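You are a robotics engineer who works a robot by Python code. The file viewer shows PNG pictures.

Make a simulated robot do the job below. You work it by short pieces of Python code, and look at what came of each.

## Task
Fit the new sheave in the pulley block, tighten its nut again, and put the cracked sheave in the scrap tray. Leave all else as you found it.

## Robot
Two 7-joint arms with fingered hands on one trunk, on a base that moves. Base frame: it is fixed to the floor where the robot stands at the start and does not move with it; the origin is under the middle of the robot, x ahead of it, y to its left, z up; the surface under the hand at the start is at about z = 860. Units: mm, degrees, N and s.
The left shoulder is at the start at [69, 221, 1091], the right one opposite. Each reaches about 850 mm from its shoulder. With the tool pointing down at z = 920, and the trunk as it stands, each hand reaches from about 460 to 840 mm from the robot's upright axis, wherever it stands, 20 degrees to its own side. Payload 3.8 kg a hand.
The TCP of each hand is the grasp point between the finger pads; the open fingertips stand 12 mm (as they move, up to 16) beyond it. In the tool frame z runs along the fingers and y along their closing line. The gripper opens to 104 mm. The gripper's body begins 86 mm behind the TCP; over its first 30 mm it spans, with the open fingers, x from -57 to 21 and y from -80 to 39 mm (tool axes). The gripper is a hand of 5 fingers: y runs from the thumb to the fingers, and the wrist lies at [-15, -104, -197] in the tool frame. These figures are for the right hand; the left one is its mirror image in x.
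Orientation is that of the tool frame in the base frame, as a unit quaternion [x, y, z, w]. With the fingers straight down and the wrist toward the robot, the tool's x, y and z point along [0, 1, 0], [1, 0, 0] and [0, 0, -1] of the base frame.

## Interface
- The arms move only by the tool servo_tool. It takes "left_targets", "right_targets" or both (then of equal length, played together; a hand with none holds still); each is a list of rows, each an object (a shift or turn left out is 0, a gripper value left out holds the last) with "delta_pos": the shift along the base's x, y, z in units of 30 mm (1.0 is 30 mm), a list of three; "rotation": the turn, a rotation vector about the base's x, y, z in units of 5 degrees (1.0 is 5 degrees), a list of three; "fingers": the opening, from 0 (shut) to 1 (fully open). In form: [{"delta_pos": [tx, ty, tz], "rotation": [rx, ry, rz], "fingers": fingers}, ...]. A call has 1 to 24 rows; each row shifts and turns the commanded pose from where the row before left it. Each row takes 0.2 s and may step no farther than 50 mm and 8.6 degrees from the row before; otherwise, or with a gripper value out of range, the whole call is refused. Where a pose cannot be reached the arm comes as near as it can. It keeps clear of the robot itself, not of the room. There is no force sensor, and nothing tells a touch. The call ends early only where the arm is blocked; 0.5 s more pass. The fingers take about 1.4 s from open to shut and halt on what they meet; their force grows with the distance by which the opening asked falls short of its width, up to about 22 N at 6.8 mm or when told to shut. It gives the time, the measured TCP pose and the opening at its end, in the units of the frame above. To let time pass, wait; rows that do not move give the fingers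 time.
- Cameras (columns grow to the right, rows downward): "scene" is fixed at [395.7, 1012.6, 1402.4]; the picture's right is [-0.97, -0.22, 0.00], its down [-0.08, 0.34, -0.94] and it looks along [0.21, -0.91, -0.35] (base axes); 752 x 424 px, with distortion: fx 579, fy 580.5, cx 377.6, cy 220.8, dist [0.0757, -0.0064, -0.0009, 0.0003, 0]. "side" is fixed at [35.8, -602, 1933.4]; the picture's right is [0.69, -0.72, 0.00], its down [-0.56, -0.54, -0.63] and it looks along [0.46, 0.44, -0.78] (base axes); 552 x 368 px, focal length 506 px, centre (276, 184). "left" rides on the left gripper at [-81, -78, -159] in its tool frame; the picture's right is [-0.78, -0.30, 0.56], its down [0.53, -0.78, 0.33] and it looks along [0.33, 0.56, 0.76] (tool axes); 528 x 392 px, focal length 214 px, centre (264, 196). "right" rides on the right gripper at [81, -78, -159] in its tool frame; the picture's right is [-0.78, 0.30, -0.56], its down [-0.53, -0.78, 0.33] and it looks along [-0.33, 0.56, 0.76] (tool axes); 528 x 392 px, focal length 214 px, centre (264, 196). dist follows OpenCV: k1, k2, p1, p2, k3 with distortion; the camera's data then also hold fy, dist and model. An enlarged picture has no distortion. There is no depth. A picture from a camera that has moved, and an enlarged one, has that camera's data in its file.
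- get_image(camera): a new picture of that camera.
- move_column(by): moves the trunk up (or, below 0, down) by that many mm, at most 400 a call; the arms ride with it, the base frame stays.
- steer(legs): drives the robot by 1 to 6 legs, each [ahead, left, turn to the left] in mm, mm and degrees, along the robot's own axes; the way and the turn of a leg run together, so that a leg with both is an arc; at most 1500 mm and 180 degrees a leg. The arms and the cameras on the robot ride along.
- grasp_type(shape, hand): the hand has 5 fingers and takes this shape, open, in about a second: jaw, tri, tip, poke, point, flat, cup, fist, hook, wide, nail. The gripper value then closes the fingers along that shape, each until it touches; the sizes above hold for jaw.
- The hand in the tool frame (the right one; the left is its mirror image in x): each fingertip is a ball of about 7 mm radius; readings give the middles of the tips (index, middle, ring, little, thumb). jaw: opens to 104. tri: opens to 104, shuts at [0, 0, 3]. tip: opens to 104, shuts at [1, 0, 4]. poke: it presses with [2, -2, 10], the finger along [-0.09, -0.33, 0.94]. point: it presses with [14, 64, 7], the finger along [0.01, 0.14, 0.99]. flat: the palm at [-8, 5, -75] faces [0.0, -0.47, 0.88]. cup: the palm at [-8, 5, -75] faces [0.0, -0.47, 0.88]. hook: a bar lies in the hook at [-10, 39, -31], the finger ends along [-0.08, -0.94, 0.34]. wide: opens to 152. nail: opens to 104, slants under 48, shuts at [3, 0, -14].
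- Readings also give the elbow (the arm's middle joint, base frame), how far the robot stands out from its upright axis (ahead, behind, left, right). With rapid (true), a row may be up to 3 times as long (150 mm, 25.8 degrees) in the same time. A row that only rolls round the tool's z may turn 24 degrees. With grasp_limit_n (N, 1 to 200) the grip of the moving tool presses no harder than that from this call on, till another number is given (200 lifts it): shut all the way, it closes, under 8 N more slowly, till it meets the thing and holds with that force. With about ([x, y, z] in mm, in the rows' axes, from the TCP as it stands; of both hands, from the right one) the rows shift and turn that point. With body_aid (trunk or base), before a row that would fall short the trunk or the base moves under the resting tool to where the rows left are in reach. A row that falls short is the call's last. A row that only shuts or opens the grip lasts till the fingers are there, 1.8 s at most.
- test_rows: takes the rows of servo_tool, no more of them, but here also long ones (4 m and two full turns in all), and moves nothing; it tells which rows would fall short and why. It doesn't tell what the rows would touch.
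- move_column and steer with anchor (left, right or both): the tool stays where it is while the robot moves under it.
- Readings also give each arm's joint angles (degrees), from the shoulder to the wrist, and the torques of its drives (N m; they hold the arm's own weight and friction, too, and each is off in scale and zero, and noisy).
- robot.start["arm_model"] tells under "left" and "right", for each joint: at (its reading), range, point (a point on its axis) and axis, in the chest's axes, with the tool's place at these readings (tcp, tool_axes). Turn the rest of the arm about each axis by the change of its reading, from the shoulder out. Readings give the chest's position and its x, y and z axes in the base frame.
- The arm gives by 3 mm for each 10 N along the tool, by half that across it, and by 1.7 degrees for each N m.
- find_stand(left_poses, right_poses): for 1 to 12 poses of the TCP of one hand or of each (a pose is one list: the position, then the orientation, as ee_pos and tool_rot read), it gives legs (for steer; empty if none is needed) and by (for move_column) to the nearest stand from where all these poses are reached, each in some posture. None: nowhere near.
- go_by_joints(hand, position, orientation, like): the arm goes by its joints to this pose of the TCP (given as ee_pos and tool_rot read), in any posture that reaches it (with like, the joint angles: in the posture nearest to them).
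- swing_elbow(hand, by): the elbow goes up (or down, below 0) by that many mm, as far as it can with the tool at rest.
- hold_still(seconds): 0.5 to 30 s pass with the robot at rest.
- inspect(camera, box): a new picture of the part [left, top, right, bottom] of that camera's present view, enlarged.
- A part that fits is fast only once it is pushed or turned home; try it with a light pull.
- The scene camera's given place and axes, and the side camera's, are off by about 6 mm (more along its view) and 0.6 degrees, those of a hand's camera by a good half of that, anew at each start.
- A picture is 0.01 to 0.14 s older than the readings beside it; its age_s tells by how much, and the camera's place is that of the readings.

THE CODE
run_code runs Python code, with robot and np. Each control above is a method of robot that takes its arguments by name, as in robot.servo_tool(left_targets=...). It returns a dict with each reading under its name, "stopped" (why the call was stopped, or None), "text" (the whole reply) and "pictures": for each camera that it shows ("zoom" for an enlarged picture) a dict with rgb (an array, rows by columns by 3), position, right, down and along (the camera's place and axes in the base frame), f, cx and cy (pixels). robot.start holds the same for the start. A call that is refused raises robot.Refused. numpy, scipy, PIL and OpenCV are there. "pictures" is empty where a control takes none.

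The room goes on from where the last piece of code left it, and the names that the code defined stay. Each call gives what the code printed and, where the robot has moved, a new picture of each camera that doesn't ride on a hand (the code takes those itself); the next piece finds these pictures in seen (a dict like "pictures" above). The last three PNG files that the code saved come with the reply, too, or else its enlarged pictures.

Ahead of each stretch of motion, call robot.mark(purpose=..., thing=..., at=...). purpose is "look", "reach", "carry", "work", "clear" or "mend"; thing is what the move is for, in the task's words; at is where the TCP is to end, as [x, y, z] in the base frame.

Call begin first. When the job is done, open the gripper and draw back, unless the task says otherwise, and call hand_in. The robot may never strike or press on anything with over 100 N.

Request:
begin()

```text
The code runs in /workdir/runs/start0.
time_s: 0.0
left_ee_pos: [478.4, 130.0, 1078.6]
left_tool_rot: [0.707, 0.707, -0.001, -0.001]
left_width: 103.6
left_shape: jaw
left_fingertips: [[-6.0, 58.1, 3.3], [9.3, 59.1, 4.6], [27.6, 60.0, 0.3], [43.1, 57.2, -18.6], [-0.2, -58.8, 1.4]]
left_joint angles: [91.1, 39.4, -43.5, 119.5, 62.6, -115.2, 58.9]
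left_joint torques: [12.48, -0.65, 5.84, -0.17, -0.3, 0.75, -0.15]
left_elbow: [309.3, 389.9, 1068.8]
right_ee_pos: [401.4, -281.5, 1036.4]
right_tool_rot: [0.707, 0.707, -0.001, 0.0]
right_width: 103.7
right_shape: jaw
right_fingertips: [[6.2, 57.7, 2.9], [-11.3, 58.9, 3.6], [-27.8, 58.8, -1.1], [-42.9, 56.4, -18.8], [-0.1, -59.0, 2.0]]
right_joint angles: [46.0, 110.5, -7.5, 138.2, 96.5, -68.0, 46.1]
right_joint torques: [3.3, 6.04, 4.97, -3.33, -0.49, 0.39, -0.06]
right_elbow: [36.5, -498.2, 1188.6]
trunk travel left (down, up): [-175.0, 281.0]
robot x, y, heading: [0.2, -3.1, -0.2]
stands out: [554.0, 316.0, 466.0, 574.0]
chest position: [30.6, 0.1, 1098.6]
chest axes: [[0.9785, 0.0, -0.2061], [0.0, 1.0, 0.0], [0.2061, 0.0, 0.9785]]
at 0 s; pictures: scene, side
```

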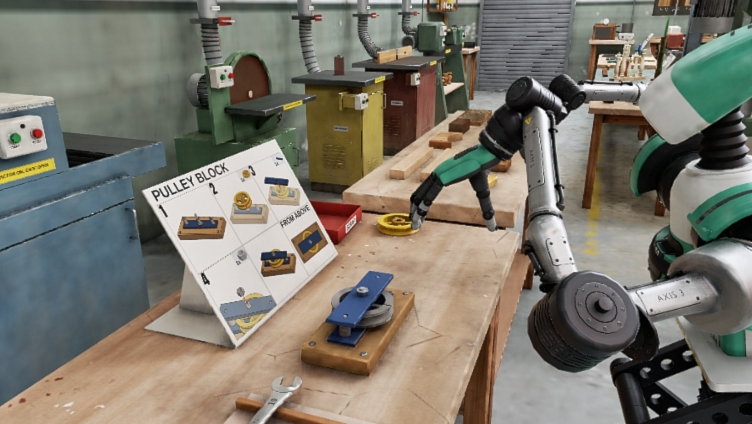

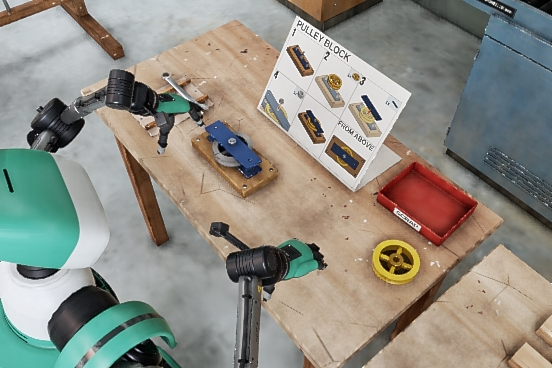

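```python
from PIL import Image
import cv2
def save(p,name):
    Image.fromarray(p['rgb'] if isinstance(p,dict) else p).save(name)
print(robot.start.keys())
print(robot.start['arm_model'])
z=robot.inspect(camera='scene',box=[135,130,345,355]); save(z['pictures']['zoom'],'a.png'); print(z['text'])
z=robot.inspect(camera='scene',box=[290,255,430,385]); save(z['pictures']['zoom'],'b.png')
z=robot.inspect(camera='side',box=[250,5,410,200]); save(z['pictures']['zoom'],'c.png')
```

```text
dict_keys(['stopped', 'text', 'time_s', 'left_ee_pos', 'left_tool_rot', 'left_width', 'left_shape', 'left_fingertips', 'left_joint angles', 'left_joint torques', 'left_elbow', 'right_ee_pos', 'right_tool_rot', 'right_width', 'right_shape', 'right_fingertips', 'right_joint angles', 'right_joint torques', 'right_elbow', 'trunk travel left (down, up)', 'robot x, y, heading', 'stands out', 'chest position', 'chest axes', 'pictures', 'arm_model'])
{'left': {'at': [91.12, 39.42, -43.46, 119.46, 62.6, -115.17, 58.91], 'range': [[-66.0, 170.0], [-23.0, 147.0], [-147.0, 147.0], [2.0, 144.0], [-164.0, 164.0], [-115.0, 115.0], [-172.0, 172.0]], 'point': [[39.7, 152.1, 0.2], [39.7, 221.1, 0.2], [107.4, 276.8, 1.5], [277.7, 390.8, 26.4], [302.5, 318.1, 103.8], [299.8, 145.3, 244.7], [341.2, 145.3, 208.5]], 'axis': [[0.0, -1.0, 0.0], [-0.0198, 0.0, 0.9998], [-0.7724, -0.635, -0.0153], [0.4744, -0.5607, -0.6786], [0.0122, 0.775, -0.6319], [-0.5631, -0.5168, -0.6448], [-0.753, -0.0004, 0.658]], 'slides': [False, False, False, False, False, False, False], 'tcp': [442.5, 130.4, 73.1], 'tool_axes': [[-0.0007, 1.0, -0.0002], [0.9787, 0.0007, 0.2054], [0.2054, 0.0, -0.9787]]}, 'right': {'at': [46.02, 110.49, -7.55, 138.18, 96.47, -67.97, 46.08], 'range': [[-66.0, 170.0], [-23.0, 147.0], [-147.0, 147.0], [2.0, 144.0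], [-164.0, 164.0], [-115.0, 115.0], [-172.0, 172.0]], 'point': [[39.7, -152.0, 0.2], [39.7, -221.1, 0.2], [17.6, -303.1, 21.5], [-10.9, -496.0, 89.8], [75.3, -445.4, 133.4], [232.7, -296.5, 186.4], [274.1, -296.6, 150.2]], 'axis': [[0.0, -1.0, 0.0], [-0.6942, 0.0, -0.7197], [-0.252, -0.9367, 0.2431], [-0.5772, 0.3471, 0.7392], [0.7057, 0.6675, 0.2376], [0.4733, -0.6937, 0.5428], [0.7534, -0.0004, -0.6575]], 'slides': [False, False, False, False, False, False, False], 'tcp': [375.6, -281.6, 14.9], 'tool_axes': [[0.0004, 1.0, -0.0002], [0.9785, -0.0004, 0.206], [0.206, -0.0002, -0.9785]]}}
1.88 times; it has an f, cx and cy of its own
at 0 s; pictures: a.png, b.png, c.png
```

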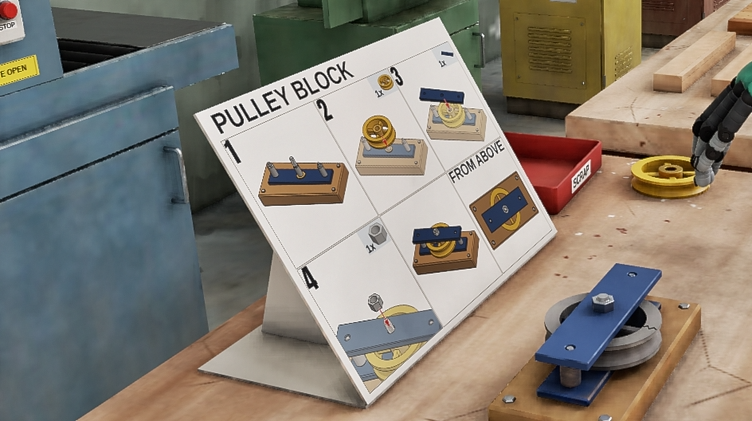

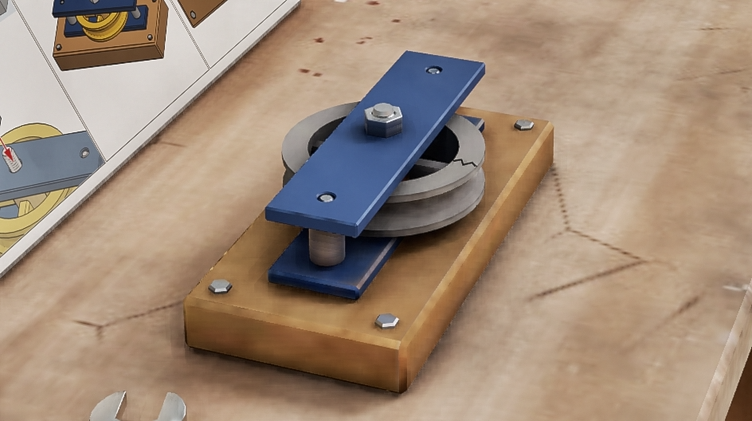

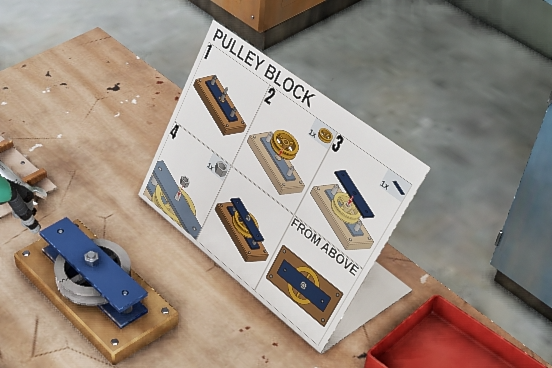

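```python
def zoom(cam,box,name=None,scale=1):
    z=robot.inspect(camera=cam,box=[int(b) for b in box])['pictures']['zoom']
    if name:
        im=z['rgb']
        if scale!=1: im=cv2.resize(im,None,fx=scale,fy=scale,interpolation=cv2.INTER_CUBIC)
        save(im,name)
    return z
zoom('scene',[165,150,305,260],'a.png',1.6)
zoom('scene',[190,230,330,345],'b.png',1.6)
zoom('scene',[205,355,385,424],'c.png',1.6)
```

```text
at 0 s; pictures: a.png, b.png, c.png
```

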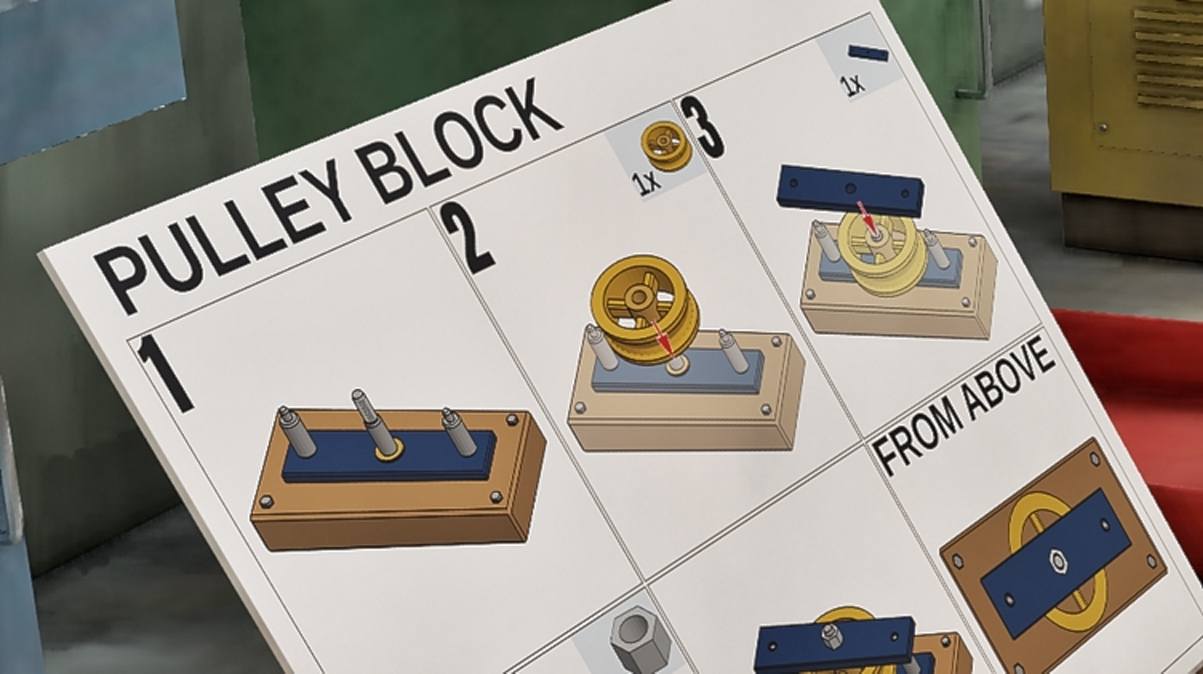

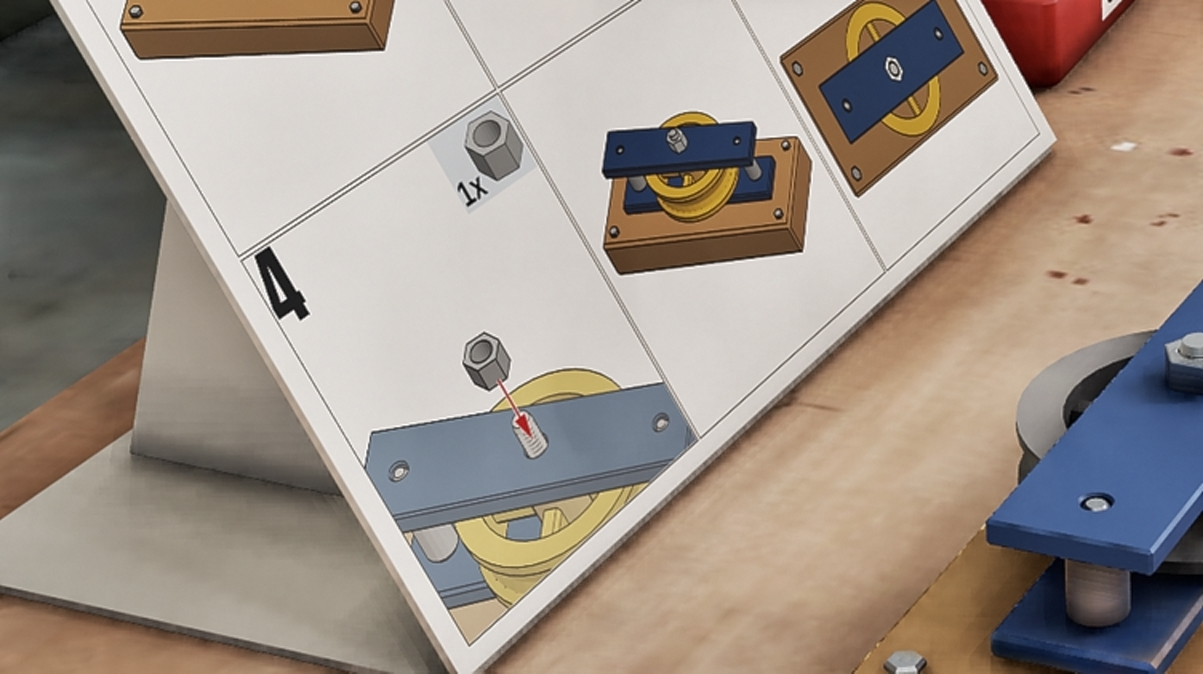

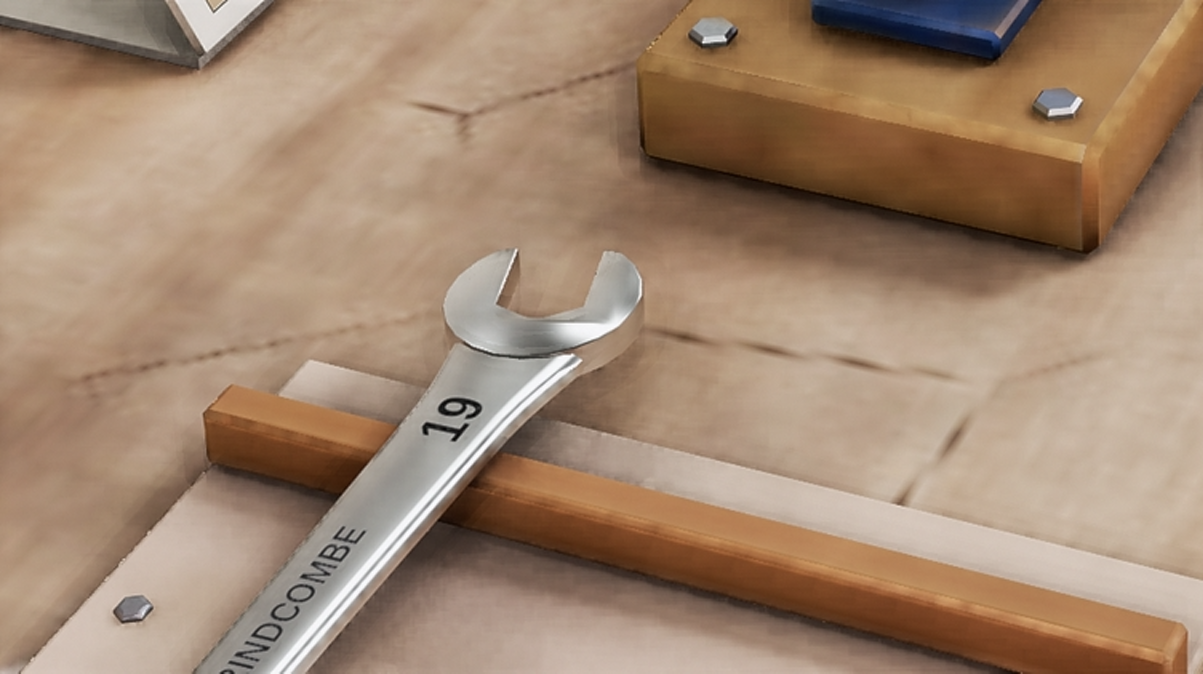

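```python
zoom('side',[175,110,295,200],'a.png',2)
zoom('side',[115,55,235,145],'b.png',2)
zoom('side',[340,155,490,295],'c.png',2)
```

```text
at 0 s; pictures: a.png, b.png, c.png
```

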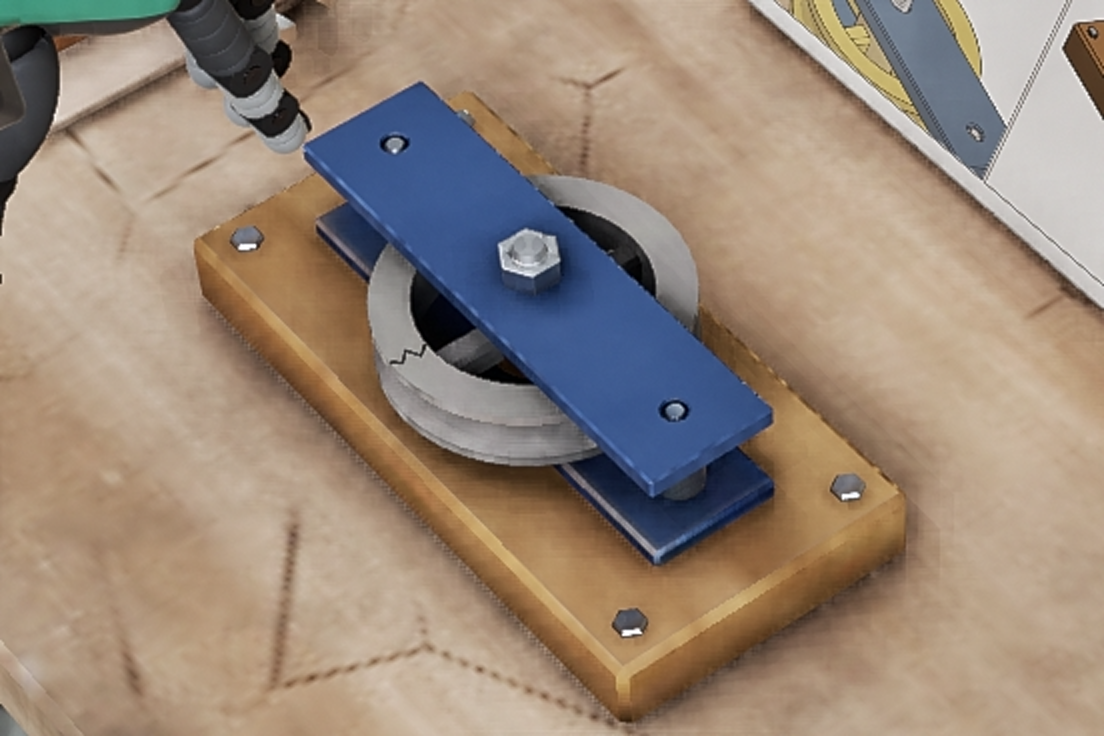

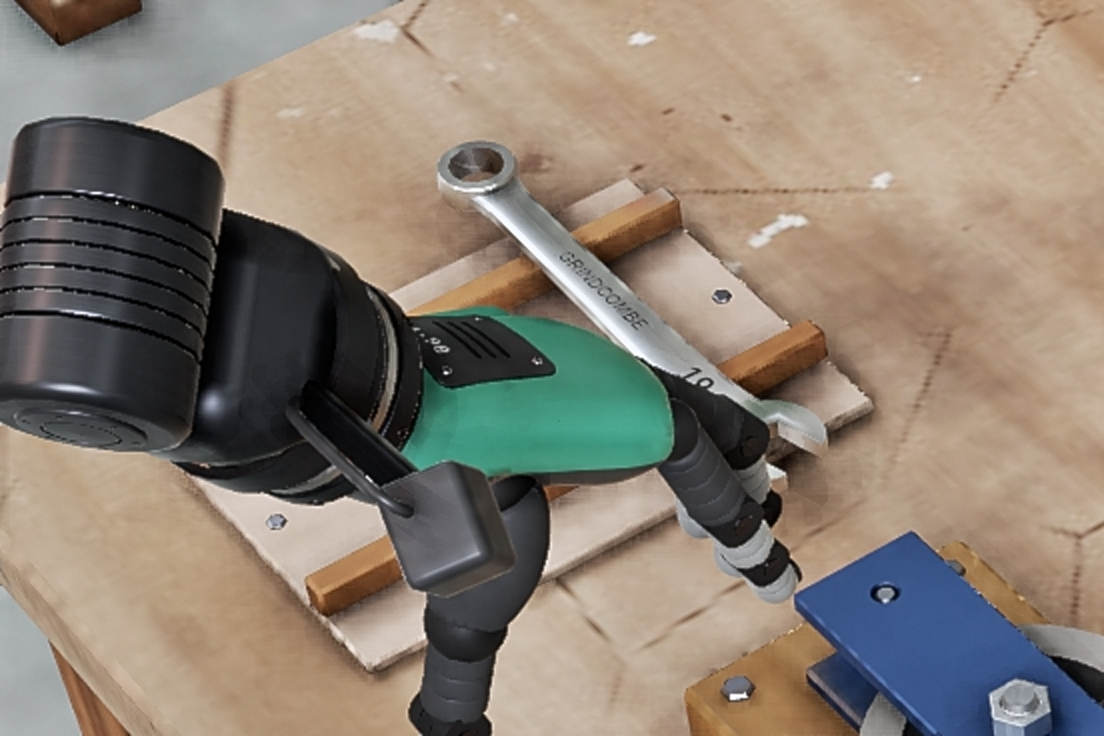

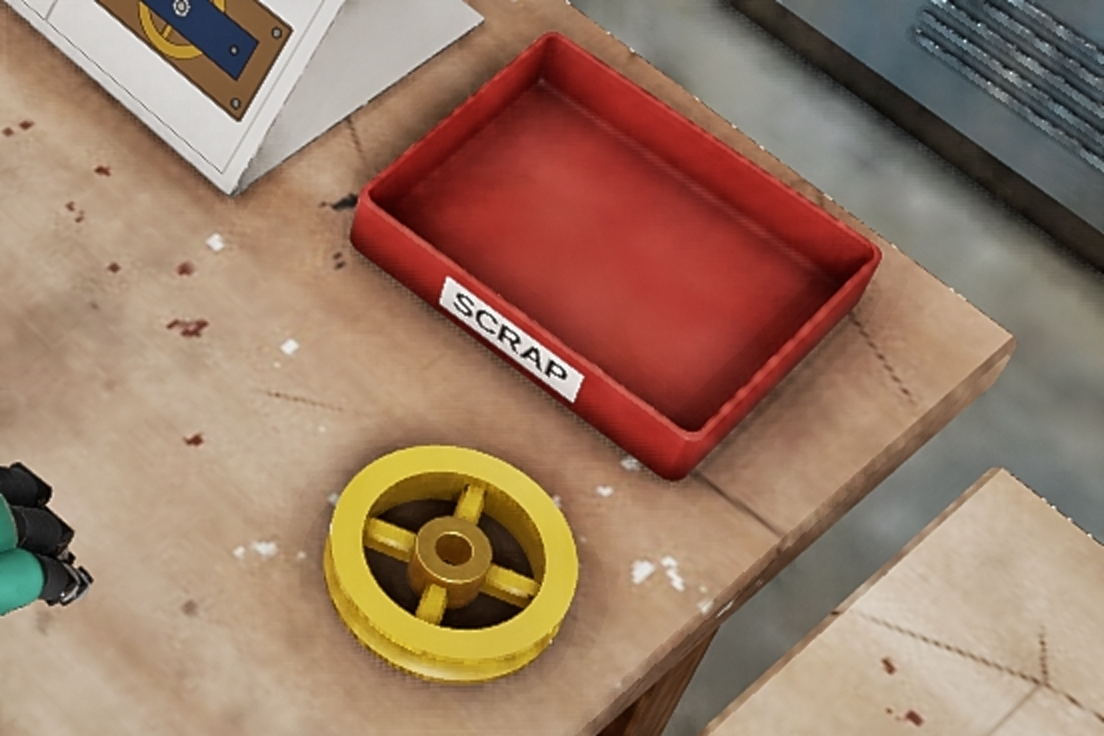

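```python
from scipy.spatial.transform import Rotation as Rot
from scipy.optimize import least_squares
np.set_printoptions(precision=2,suppress=True,linewidth=160)
def pic(cam):
    return robot.get_image(camera=cam)['pictures'][cam]
L0=pic('left');R0=pic('right'); S0=pic('scene'); D0=pic('side')
for p in (L0,R0,S0,D0):
    print({k:v for k,v in p.items() if k!='rgb'})
def up(p,s=2): return cv2.resize(p['rgb'],None,fx=s,fy=s,interpolation=cv2.INTER_CUBIC)
save(up(L0),'a.png');save(up(R0),'b.png')
```

```text
{'position': array([ 400.7,   48.7, 1236.5]), 'right': array([-0.3 , -0.78, -0.56]), 'down': array([-0.78,  0.53, -0.33]), 'along': array([ 0.55,  0.33, -0.76]), 'f': 213.8, 'cx': 264.0, 'cy': 196.0, 'age_s': 0.12}
{'position': array([ 323. , -200.2, 1194.9]), 'right': array([ 0.3 , -0.78,  0.56]), 'down': array([-0.78, -0.54, -0.33]), 'along': array([ 0.56, -0.33, -0.76]), 'f': 213.8, 'cx': 264.0, 'cy': 196.0, 'age_s': 0.091}
{'position': array([ 395.7, 1012.6, 1402.4]), 'right': array([-0.97, -0.22,  0.  ]), 'down': array([-0.08,  0.34, -0.94]), 'along': array([ 0.21, -0.91, -0.35]), 'f': 579.0, 'cx': 377.6, 'cy': 220.8, 'fy': 580.5, 'dist': array([ 0.08, -0.01, -0.  ,  0.  ,  0.  ]), 'model': 'radial', 'age_s': 0.118}
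{'position': array([  35.8, -602. , 1933.4]), 'right': array([ 0.69, -0.72,  0.  ]), 'down': array([-0.56, -0.54, -0.63]), 'along': array([ 0.46,  0.44, -0.78]), 'f': 505.5, 'cx': 276.0, 'cy': 184.0, 'age_s': 0.101}
at 0 s; pictures: a.png, b.png
```

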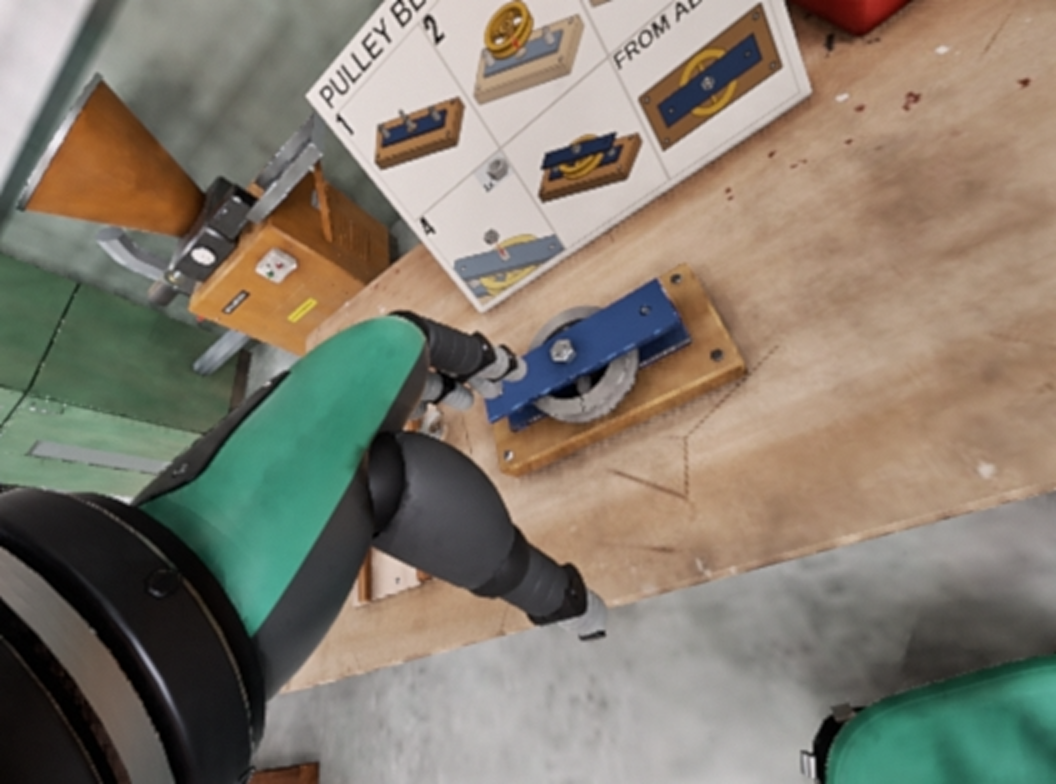

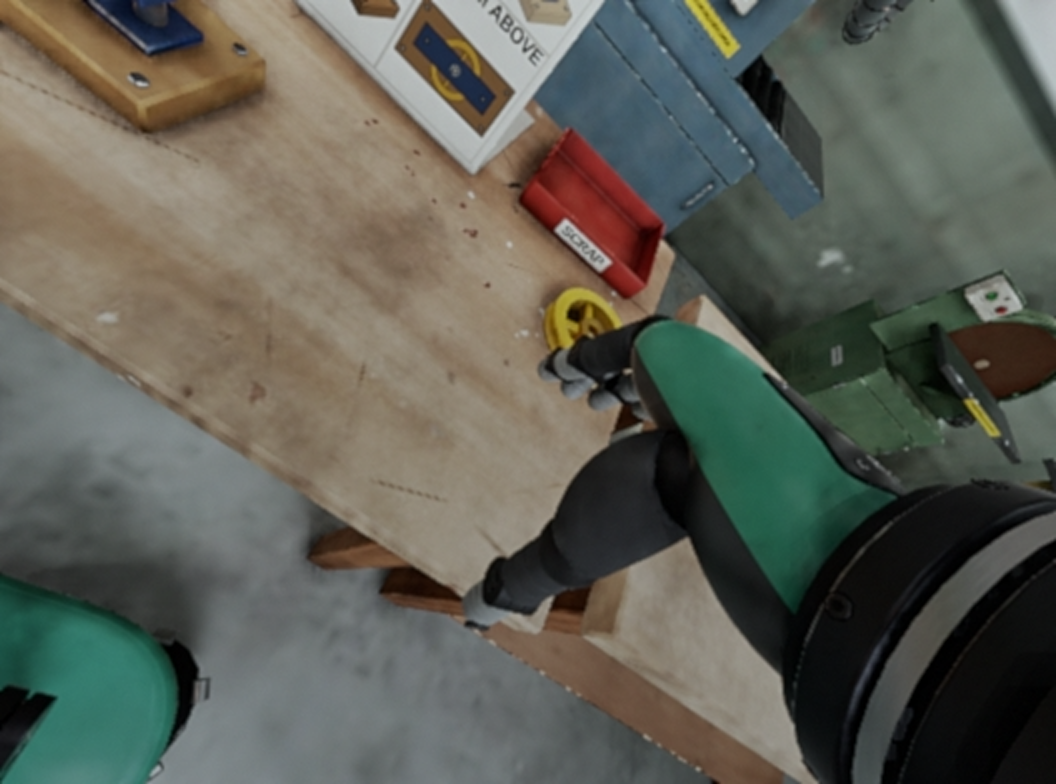

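```python
np.set_printoptions(precision=4,suppress=True,linewidth=160)
def ray(p,u,v):
    if 'dist' in p and p.get('dist') is not None:
        K=np.array([[p['f'],0,p['cx']],[0,p.get('fy',p['f']),p['cy']],[0,0,1]])
        x,y=cv2.undistortPoints(np.array([[[u,v]]],float),K,np.array(p['dist'],float))[0,0]
    else:
        x=(u-p['cx'])/p['f'];y=(v-p['cy'])/p.get('fy',p['f'])
    d=p['along']+x*p['right']+y*p['down']
    return np.array(p['position'],float),d/np.linalg.norm(d)
def proj(p,X):
    X=np.atleast_2d(np.array(X,float))-p['position']
    z=X@p['along'];x=X@p['right']/z;y=X@p['down']/z
    if 'dist' in p and p.get('dist') is not None:
        k1,k2,p1,p2,k3=p['dist'];r2=x*x+y*y;f=1+k1*r2+k2*r2**2+k3*r2**3
        x,y=x*f+2*p1*x*y+p2*(r2+2*x*x),y*f+p1*(r2+2*y*y)+2*p2*x*y
    return np.stack([p['cx']+p['f']*x,p['cy']+p.get('fy',p['f'])*y],1)
def onz(p,u,v,z):
    o,d=ray(p,u,v);return o+d*(z-o[2])/d[2]
def tri(*obs):
    A=np.zeros((3,3));b=np.zeros(3);rs=[]
    for p,u,v in obs:
        o,d=ray(p,u,v);M=np.eye(3)-np.outer(d,d);A+=M;b+=M@o;rs.append((o,d))
    X=np.linalg.solve(A,b)
    return X,[round(float(np.linalg.norm(np.cross(X-o,d))),1) for o,d in rs]
def scaled(z,s):
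    q=dict(z);q['rgb']=cv2.resize(z['rgb'],None,fx=s,fy=s,interpolation=cv2.INTER_CUBIC)
    q['f']=z['f']*s;q['cx']=z['cx']*s;q['cy']=z['cy']*s
    if 'fy' in z:q['fy']=z['fy']*s
    return q
def Z(cam,box,name=None,s=2):
    z=scaled(robot.inspect(camera=cam,box=[int(round(b)) for b in box])['pictures']['zoom'],s)
    if name: save(z,name)
    return z
zS=Z('scene',[295,262,425,380],'a.png',2)
zD=Z('side',[185,115,290,200],'b.png',2)
zL=Z('left',[235,120,385,245],'c.png',2)
for p in (zS,zD,zL):
    print({k:v for k,v in p.items() if k!='rgb'},p['rgb'].shape)
```

```text
{'position': array([ 395.7, 1012.6, 1402.4]), 'right': array([-0.9745, -0.2246,  0.    ]), 'down': array([-0.0778,  0.3376, -0.9381]), 'along': array([ 0.2107, -0.9141, -0.3465]), 'f': 4163.8, 'cx': 878.2, 'cy': -295.2, 'age_s': 0.118} (842, 1504, 3)
{'position': array([  35.8, -602. , 1933.4]), 'right': array([ 0.6916, -0.7223,  0.    ]), 'down': array([-0.5603, -0.5365, -0.6311]), 'along': array([ 0.4558,  0.4364, -0.7757]), 'f': 4377.4, 'cx': 885.4, 'cy': 597.4, 'age_s': 0.101} (736, 1104, 3)
{'position': array([ 400.7,   48.7, 1236.5]), 'right': array([-0.2969, -0.7767, -0.5555]), 'down': array([-0.7771,  0.5346, -0.3321]), 'along': array([ 0.5549,  0.3331, -0.7623]), 'f': 1341.2, 'cx': 239.4, 'cy': 476.6, 'age_s': 0.12} (784, 1056, 3)
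at 0 s; pictures: a.png, b.png, c.png
```

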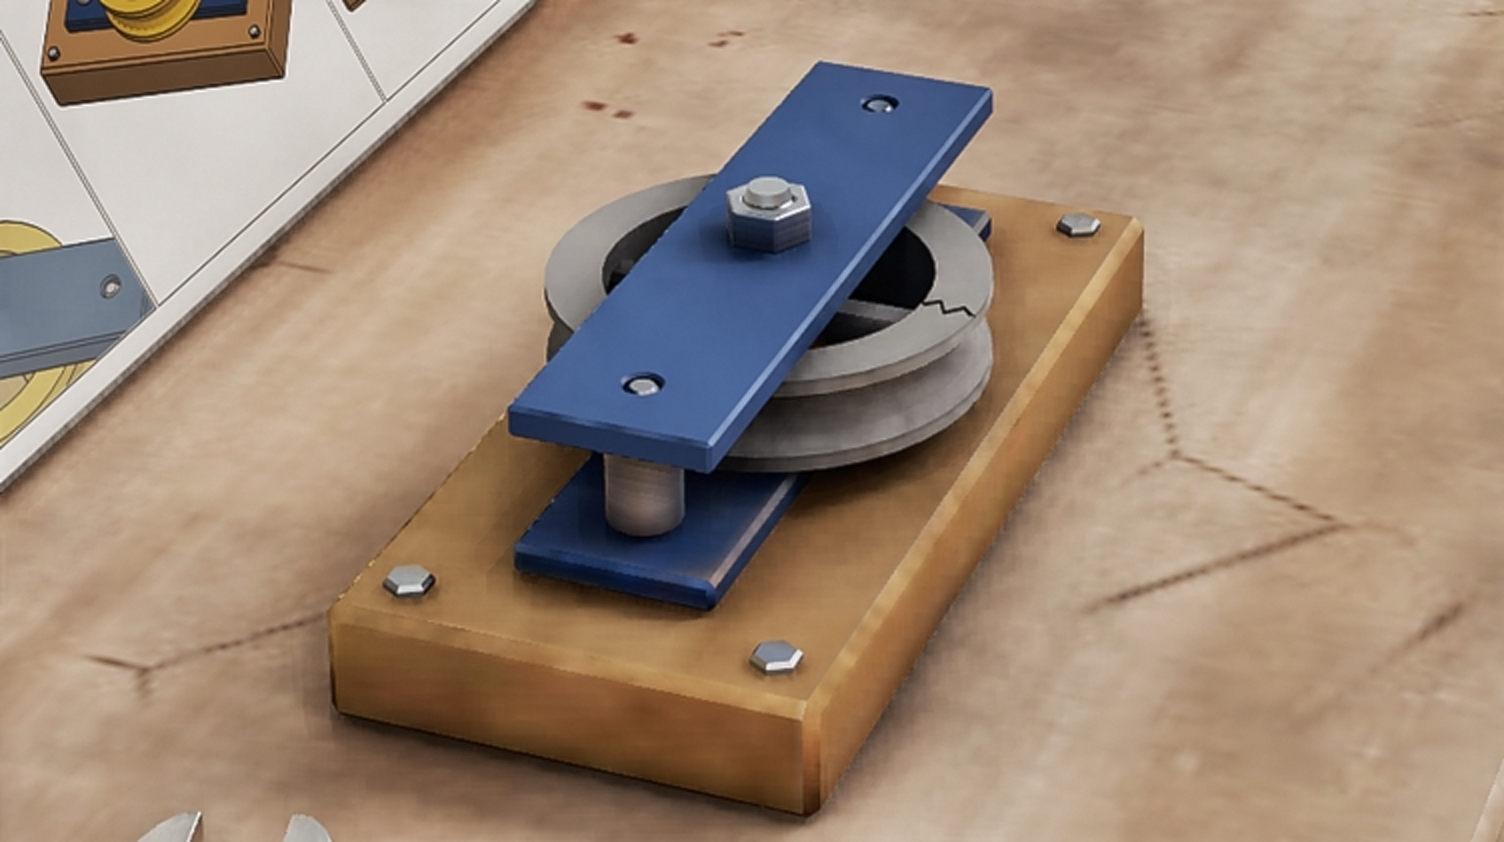

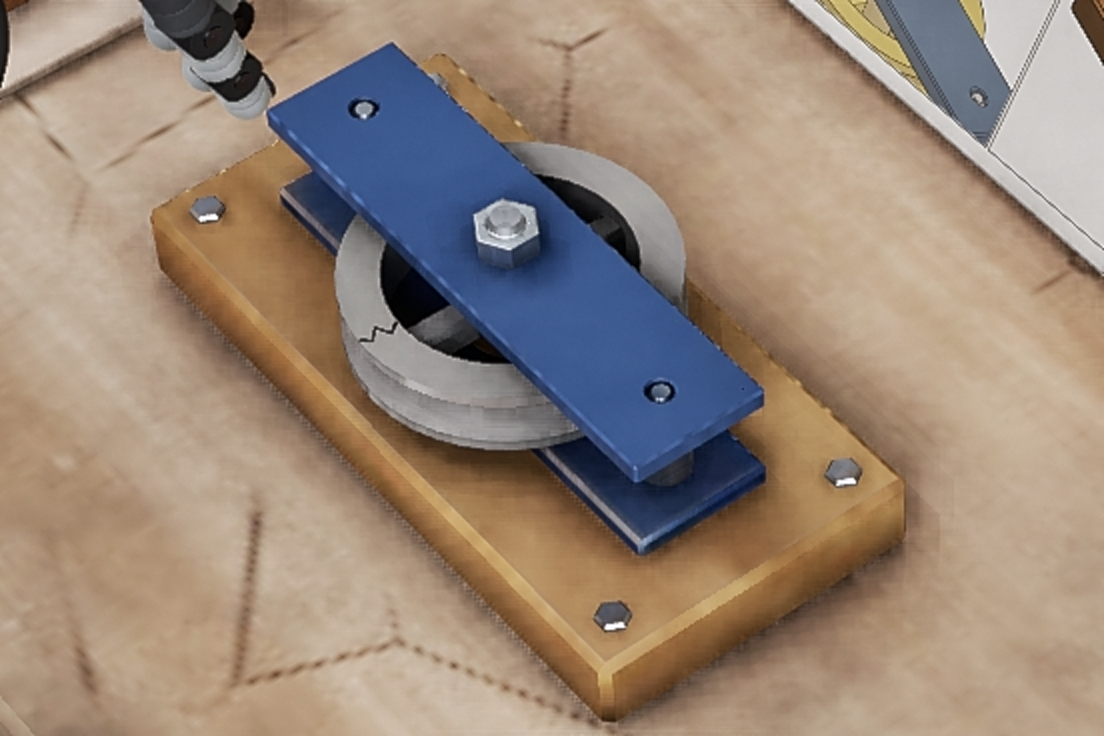

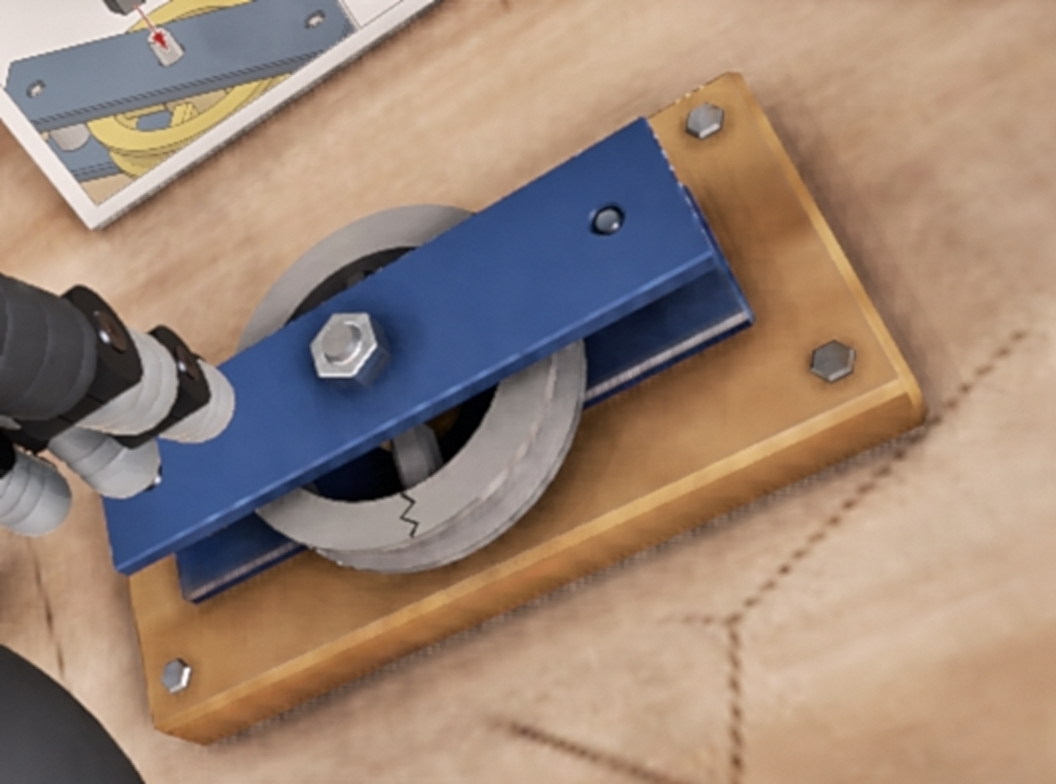

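```python
np.set_printoptions(precision=1,suppress=True,linewidth=160)
pts={
'stud':[(zS,768,187),(zD,505,215),(zL,341,343)],
'pinR':[(zS,879,105),(zD,660,392),(zL,607,220)],
'pinL':[(zS,642,385),(zD,364,109)],
'bRn':[(zS,1078,222),(zD,612,613),(zL,831,359)],
'bLn':[(zS,777,653),(zD,207,207),(zL,175,676)],
'bRf':[(zD,843,470),(zL,705,120)],
'cRf':[(zS,820,62),(zD,763,390),(zL,644,118)],
'cRn':[(zS,991,89),(zD,637,470),(zL,715,253)],
'cLn':[(zS,710,445),(zD,268,110),(zL,116,560)],
'cLf':[(zS,510,408),(zD,391,43)],
'crack':[(zS,974,314),(zD,360,341),(zL,412,536)],
'tabY':[(zS,1178,456),(zD,397,640),(zL,733,622)],
}
for k,o in pts.items():
    print(k,*tri(*o), [tri(o[i],o[j])[0] for i in range(len(o)) for j in range(i+1,len(o))])
zS2=Z('scene',[210,360,330,424],'a.png',2)
zD2=Z('side',[150,62,225,125],'b.png',2)
zS3=Z('scene',[300,185,440,250],'c.png',2)
```

```text
stud [631.4 135.8 948.6] [8.1, 10.9, 4.7] [array([631.9, 140. , 950.1]), array([628.5, 132.5, 943.5]), array([629.7, 131.7, 958. ])]
pinR [621.8  58.5 935.8] [8.6, 9.8, 3.6] [array([622.2,  62.1, 936.2]), array([619.2,  55.5, 930.9]), array([621. ,  55.8, 944.7])]
pinL [641.2 217.2 937.2] [8.8, 8.8] [array([641.2, 217.2, 937.2])]
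bRn [573.5  32.8 894.7] [8.8, 9.7, 3.9] [array([574.1,  36.6, 894.7]), array([571.1,  29.1, 888.7]), array([571.9,  29.4, 907.2])]
bLn [600.7 250.7 894. ] [7.9, 10.4, 4.9] [array([600.6, 254.9, 896.3]), array([597.9, 247.4, 888.8]), array([585.5, 227.4, 928.8])]
bRf [661.7  19.1 903.2] [6.3, 6.3] [array([661.7,  19.1, 903.2])]
cRf [643.1  36.2 935.9] [8.9, 10.5, 3.7] [array([643.8,  39.6, 936.3]), array([640.3,  33.2, 930.9]), array([643.4,  34.3, 943.1])]
cRn [595.3  41.7 935.3] [8.4, 9.9, 3.8] [array([596. ,  45.3, 935.6]), array([592.8,  38.5, 930. ]), array([594.2,  38.9, 945. ])]
cLn [620.5 234.5 935.4] [9.1, 10.0, 5.1] [array([619.5, 239.3, 937.2]), array([618.1, 230.7, 930.4]), array([612.4, 221.1, 955.8])]
cLf [667.4 233.2 937.2] [9.0, 9.0] [array([667.4, 233.2, 937.2])]
crack [578.3 146.9 926.2] [8.3, 9.8, 4.1] [array([578.5, 150.9, 927.3]), array([575.6, 143.9, 921.3]), array([572.7, 138.1, 944.6])]
tabY [536.5  92.6 862.5] [8.8, 10.0, 4.7] [array([536.9,  97.2, 863.2]), array([533.8,  88.7, 855.8]), array([532.2,  85. , 883.8])]
at 0 s; pictures: a.png, b.png, c.png
```

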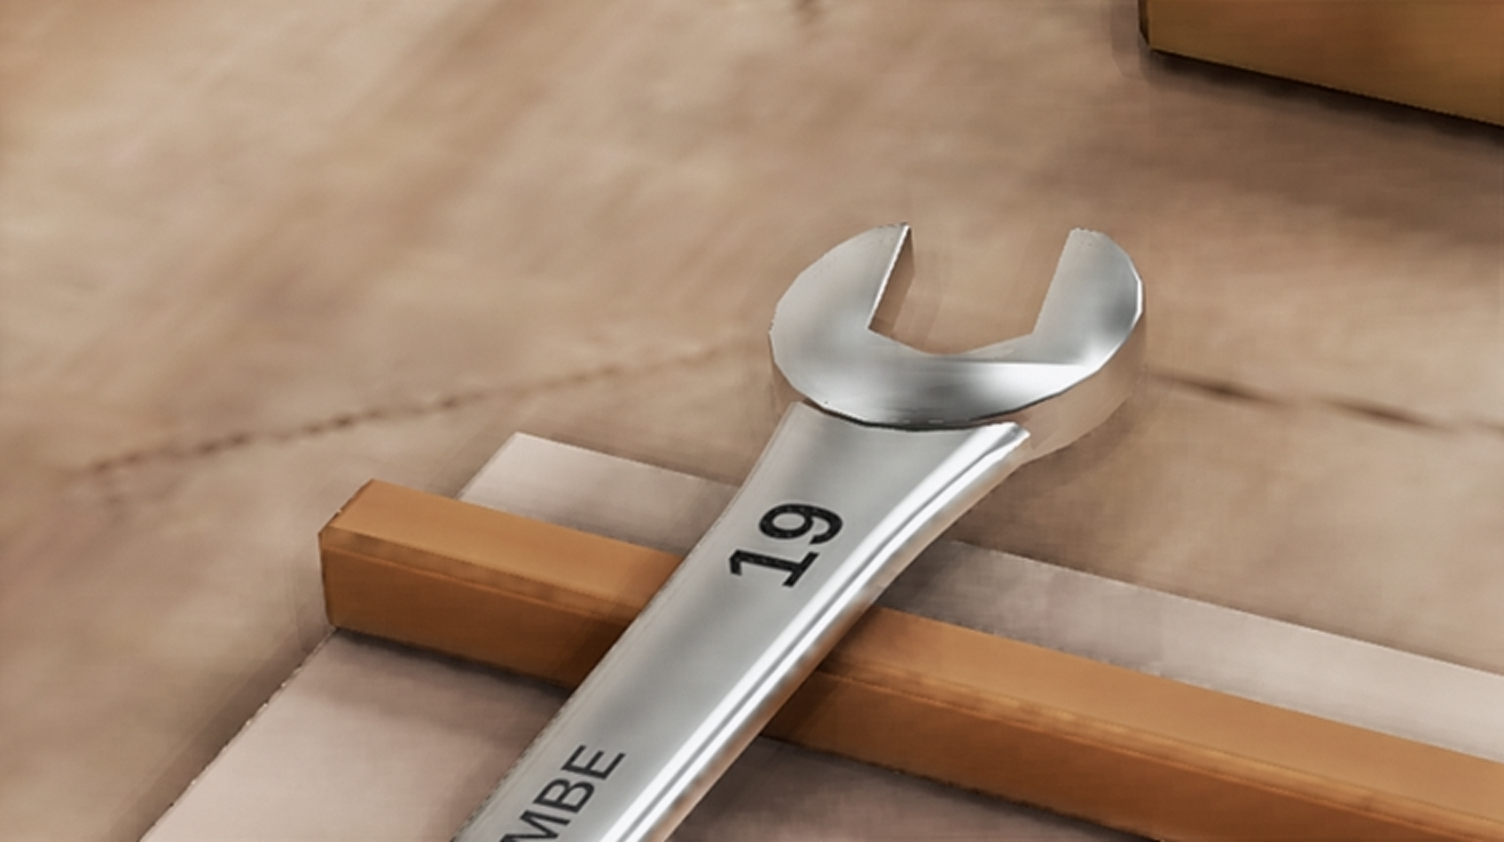

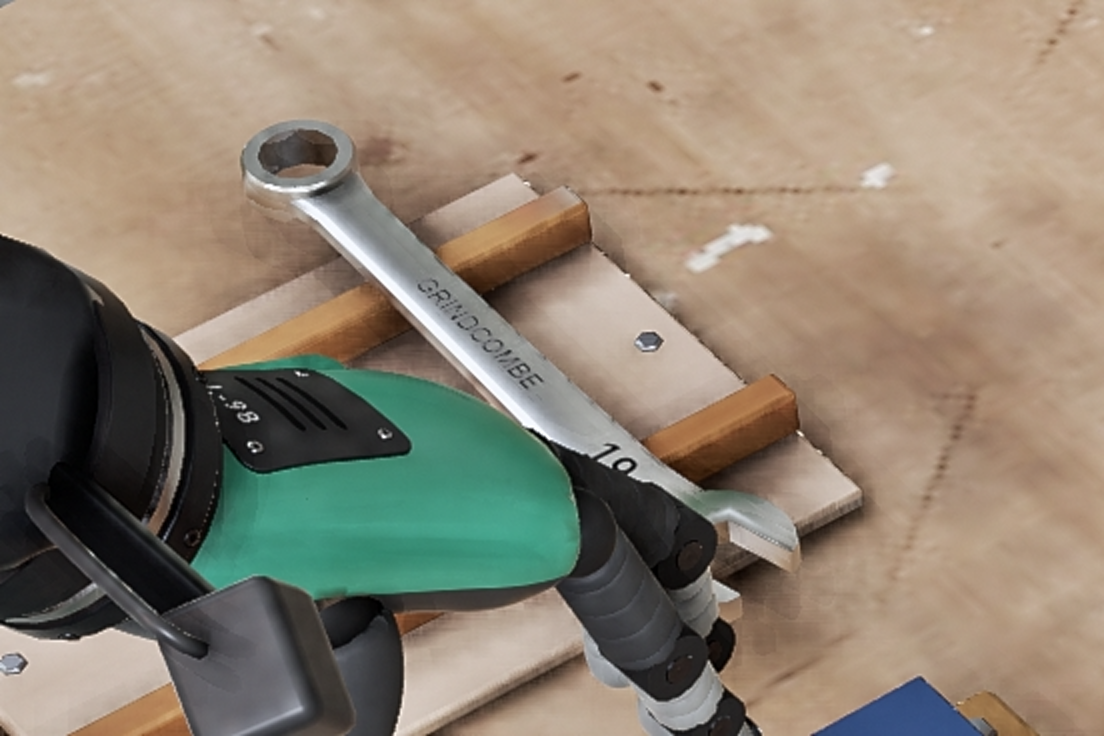

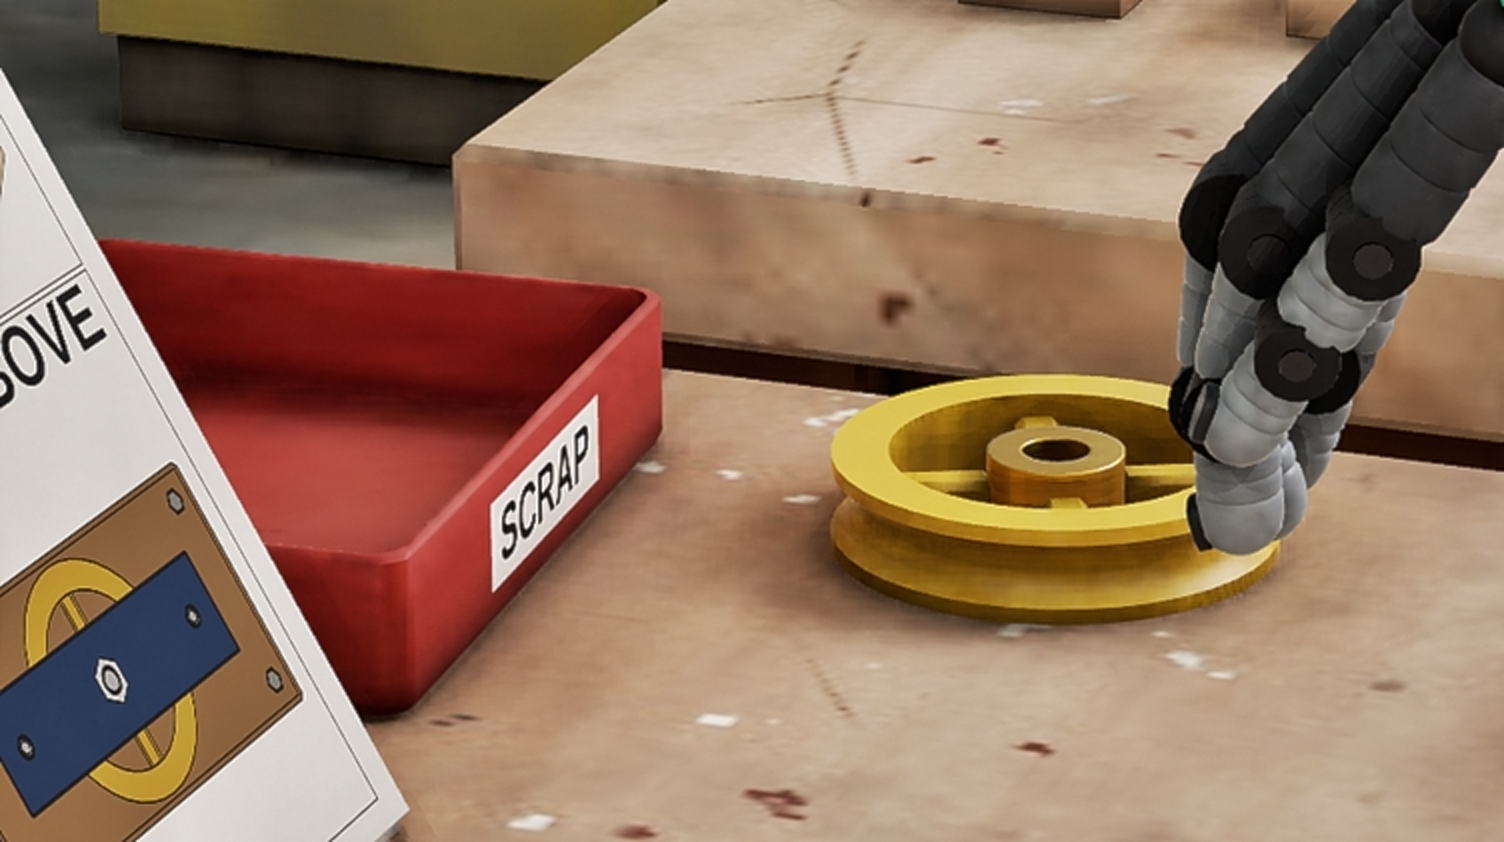

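```python
AM=robot.start['arm_model']
def chestT(r):
    T=np.eye(4);T[:3,:3]=np.array(r['chest axes']).T;T[:3,3]=r['chest position'];return T
def fk(hand,q,Tc,full=False):
    m=AM[hand];T=np.eye(4);Ps=[];As=[]
    for i in range(7):
        a=np.array(m['axis'][i]);a=a/np.linalg.norm(a);p=np.array(m['point'][i])
        Ps.append((Tc@T@np.r_[p,1])[:3]);As.append((Tc@T)[:3,:3]@a)
        R=Rot.from_rotvec(a*np.radians(q[i]-m['at'][i])).as_matrix()
        A=np.eye(4);A[:3,:3]=R;A[:3,3]=p-R@p;T=T@A
    E=np.eye(4);E[:3,:3]=Rot.from_matrix(np.array(m['tool_axes']).T).as_matrix();E[:3,3]=m['tcp']
    T=Tc@T@E
    return (T,np.array(Ps),np.array(As)) if full else T
st=robot.start
Tc0=chestT(st)
print(fk('left',st['left_joint angles'],Tc0,True))
RD=np.array([[0,1,0],[1,0,0],[0,0,-1.]]).T
def Rz(a): return Rot.from_euler('z',a,degrees=True).as_matrix()
def Ryaw(a): return Rz(a)@RD
def quat(R): return Rot.from_matrix(R).as_quat()
def rows_lin(p0,R0,p1,R1,n=None,f=None,mm=45,dg=8):
    dp=np.array(p1,float)-p0;rv=np.degrees(Rot.from_matrix(R1@R0.T).as_rotvec())
    if n is None:n=max(1,int(np.ceil(max(np.linalg.norm(dp)/mm,np.linalg.norm(rv)/dg))))
    r={'delta_pos':list(dp/n/30),'rotation':list(rv/n/5)}
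    if f is not None:r['fingers']=f
    return [dict(r) for _ in range(n)]
def pose(r,h): return np.array(r[h+'_ee_pos'],float),Rot.from_quat(r[h+'_tool_rot']).as_matrix()
for h in ('left','right'):
    p0,R0=pose(st,h)
    for sgn in (1,-1):
        rows=rows_lin(p0,R0,[630,133,945],Ryaw(0),n=2)+[{'rotation':[0,0,sgn*2]}]*20
        t=robot.test_rows(**{h+'_targets':rows})
        print(h,sgn,t['text'])
print(t.keys())
```

```text
(array([[   0. ,    1. ,   -0. ,  478.4],
       [   1. ,   -0. ,    0. ,  130.3],
       [   0. ,   -0. ,   -1. , 1078.5],
       [   0. ,    0. ,    0. ,    1. ]]), array([[  69.5,  152.2, 1090.6],
       [  69.5,  221.2, 1090.6],
       [ 136. ,  276.9, 1077.9],
       [ 307.8,  390.8, 1067.1],
       [ 348. ,  318. , 1137.6],
       [ 374.3,  145.1, 1275.9],
       [ 407.3,  145.1, 1232. ]]), array([[ 0. , -1. ,  0. ],
       [ 0.2,  0. ,  1. ],
       [-0.8, -0.6,  0.1],
       [ 0.3, -0.6, -0.8],
       [-0.1,  0.8, -0.6],
       [-0.7, -0.5, -0.5],
       [-0.6, -0. ,  0.8]]))
left 1 left hand would fall short: row 14, 15, 16, 17, 18, 19, 20, 21, 22 (row 14: joint 3, 6 at its end (1 is at the shoulder); short by 1.0 mm and 4.0 degrees; no clear posture reaches the last pose from here; it does with the base 100.0 mm ahead and 0.0 to the left; it does with the tool turned by [10.0, -28.0, 0.0] degrees about the base axes; with body_aid the robot looks for a place from which the rows are in reach)
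left fingertips at the last pose, as now bent (base frame): [[573.0, 119.0, 943.0], [578.0, 103.0, 942.0], [583.0, 86.0, 946.0], [591.0, 73.0, 965.0], [685.0, 154.0, 944.0]]
left -1 left hand would fall short: row 15, 16, 17, 18, 19, 20, 21, 22 (row 15: the arm is stretched; short by 3.0 mm and 12.0 degrees; no clear posture reaches the last pose from here; it does with the base 100.0 mm ahead and 0.0 to the left; it does with the tool turned by [-10.0, -28.0, 0.0] degrees about the base axes; with body_aid the robot looks for a place from which the rows are in reach)
left fingertips at the last pose, as now bent (base frame): [[577.0, 159.0, 943.0], [570.0, 143.0, 942.0], [564.0, 127.0, 946.0], [561.0, 112.0, 965.0], [685.0, 113.0, 944.0]]
right 1 right hand would fall short: row 2, 3, 4, 11, 12, 13, 14, 15, 16, 17, 18, 19, 20, 21, 22 (row 2: the arm would meet the other arm; short by 56.0 mm and 0.0 degrees; no clear posture reaches the last pose from here; it does with the base 141.0 mm ahead and 141.0 to the left; with body_aid the robot looks for a place from which the rows are in reach)
right fingertips at the last pose, as now bent (base frame): [[577.0, 107.0, 942.0], [570.0, 123.0, 941.0], [564.0, 139.0, 945.0], [561.0, 154.0, 964.0], [685.0, 153.0, 943.0]]
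right -1 right hand would fall short: row 2, 3, 4, 5, 6, 7, 8, 9, 10, 11, 12, 13, 14, 15, 16, 17, 18, 19, 20, 21, 22 (row 2: the arm would meet the other arm; short by 56.0 mm and 0.0 degrees; no clear posture reaches the last pose from here; it does with the base 141.0 mm ahead and 141.0 to the left; with body_aid the robot looks for a place from which the rows are in reach)
right fingertips at the last pose, as now bent (base frame): [[573.0, 147.0, 942.0], [577.0, 163.0, 941.0], [583.0, 179.0, 945.0], [590.0, 193.0, 964.0], [685.0, 113.0, 943.0]]
dict_keys(['stopped', 'text', 'right hand would fall short', 'right fingertips at the last pose, as now bent (base frame)', 'pictures'])
at 0 s; pictures: scene, side
```

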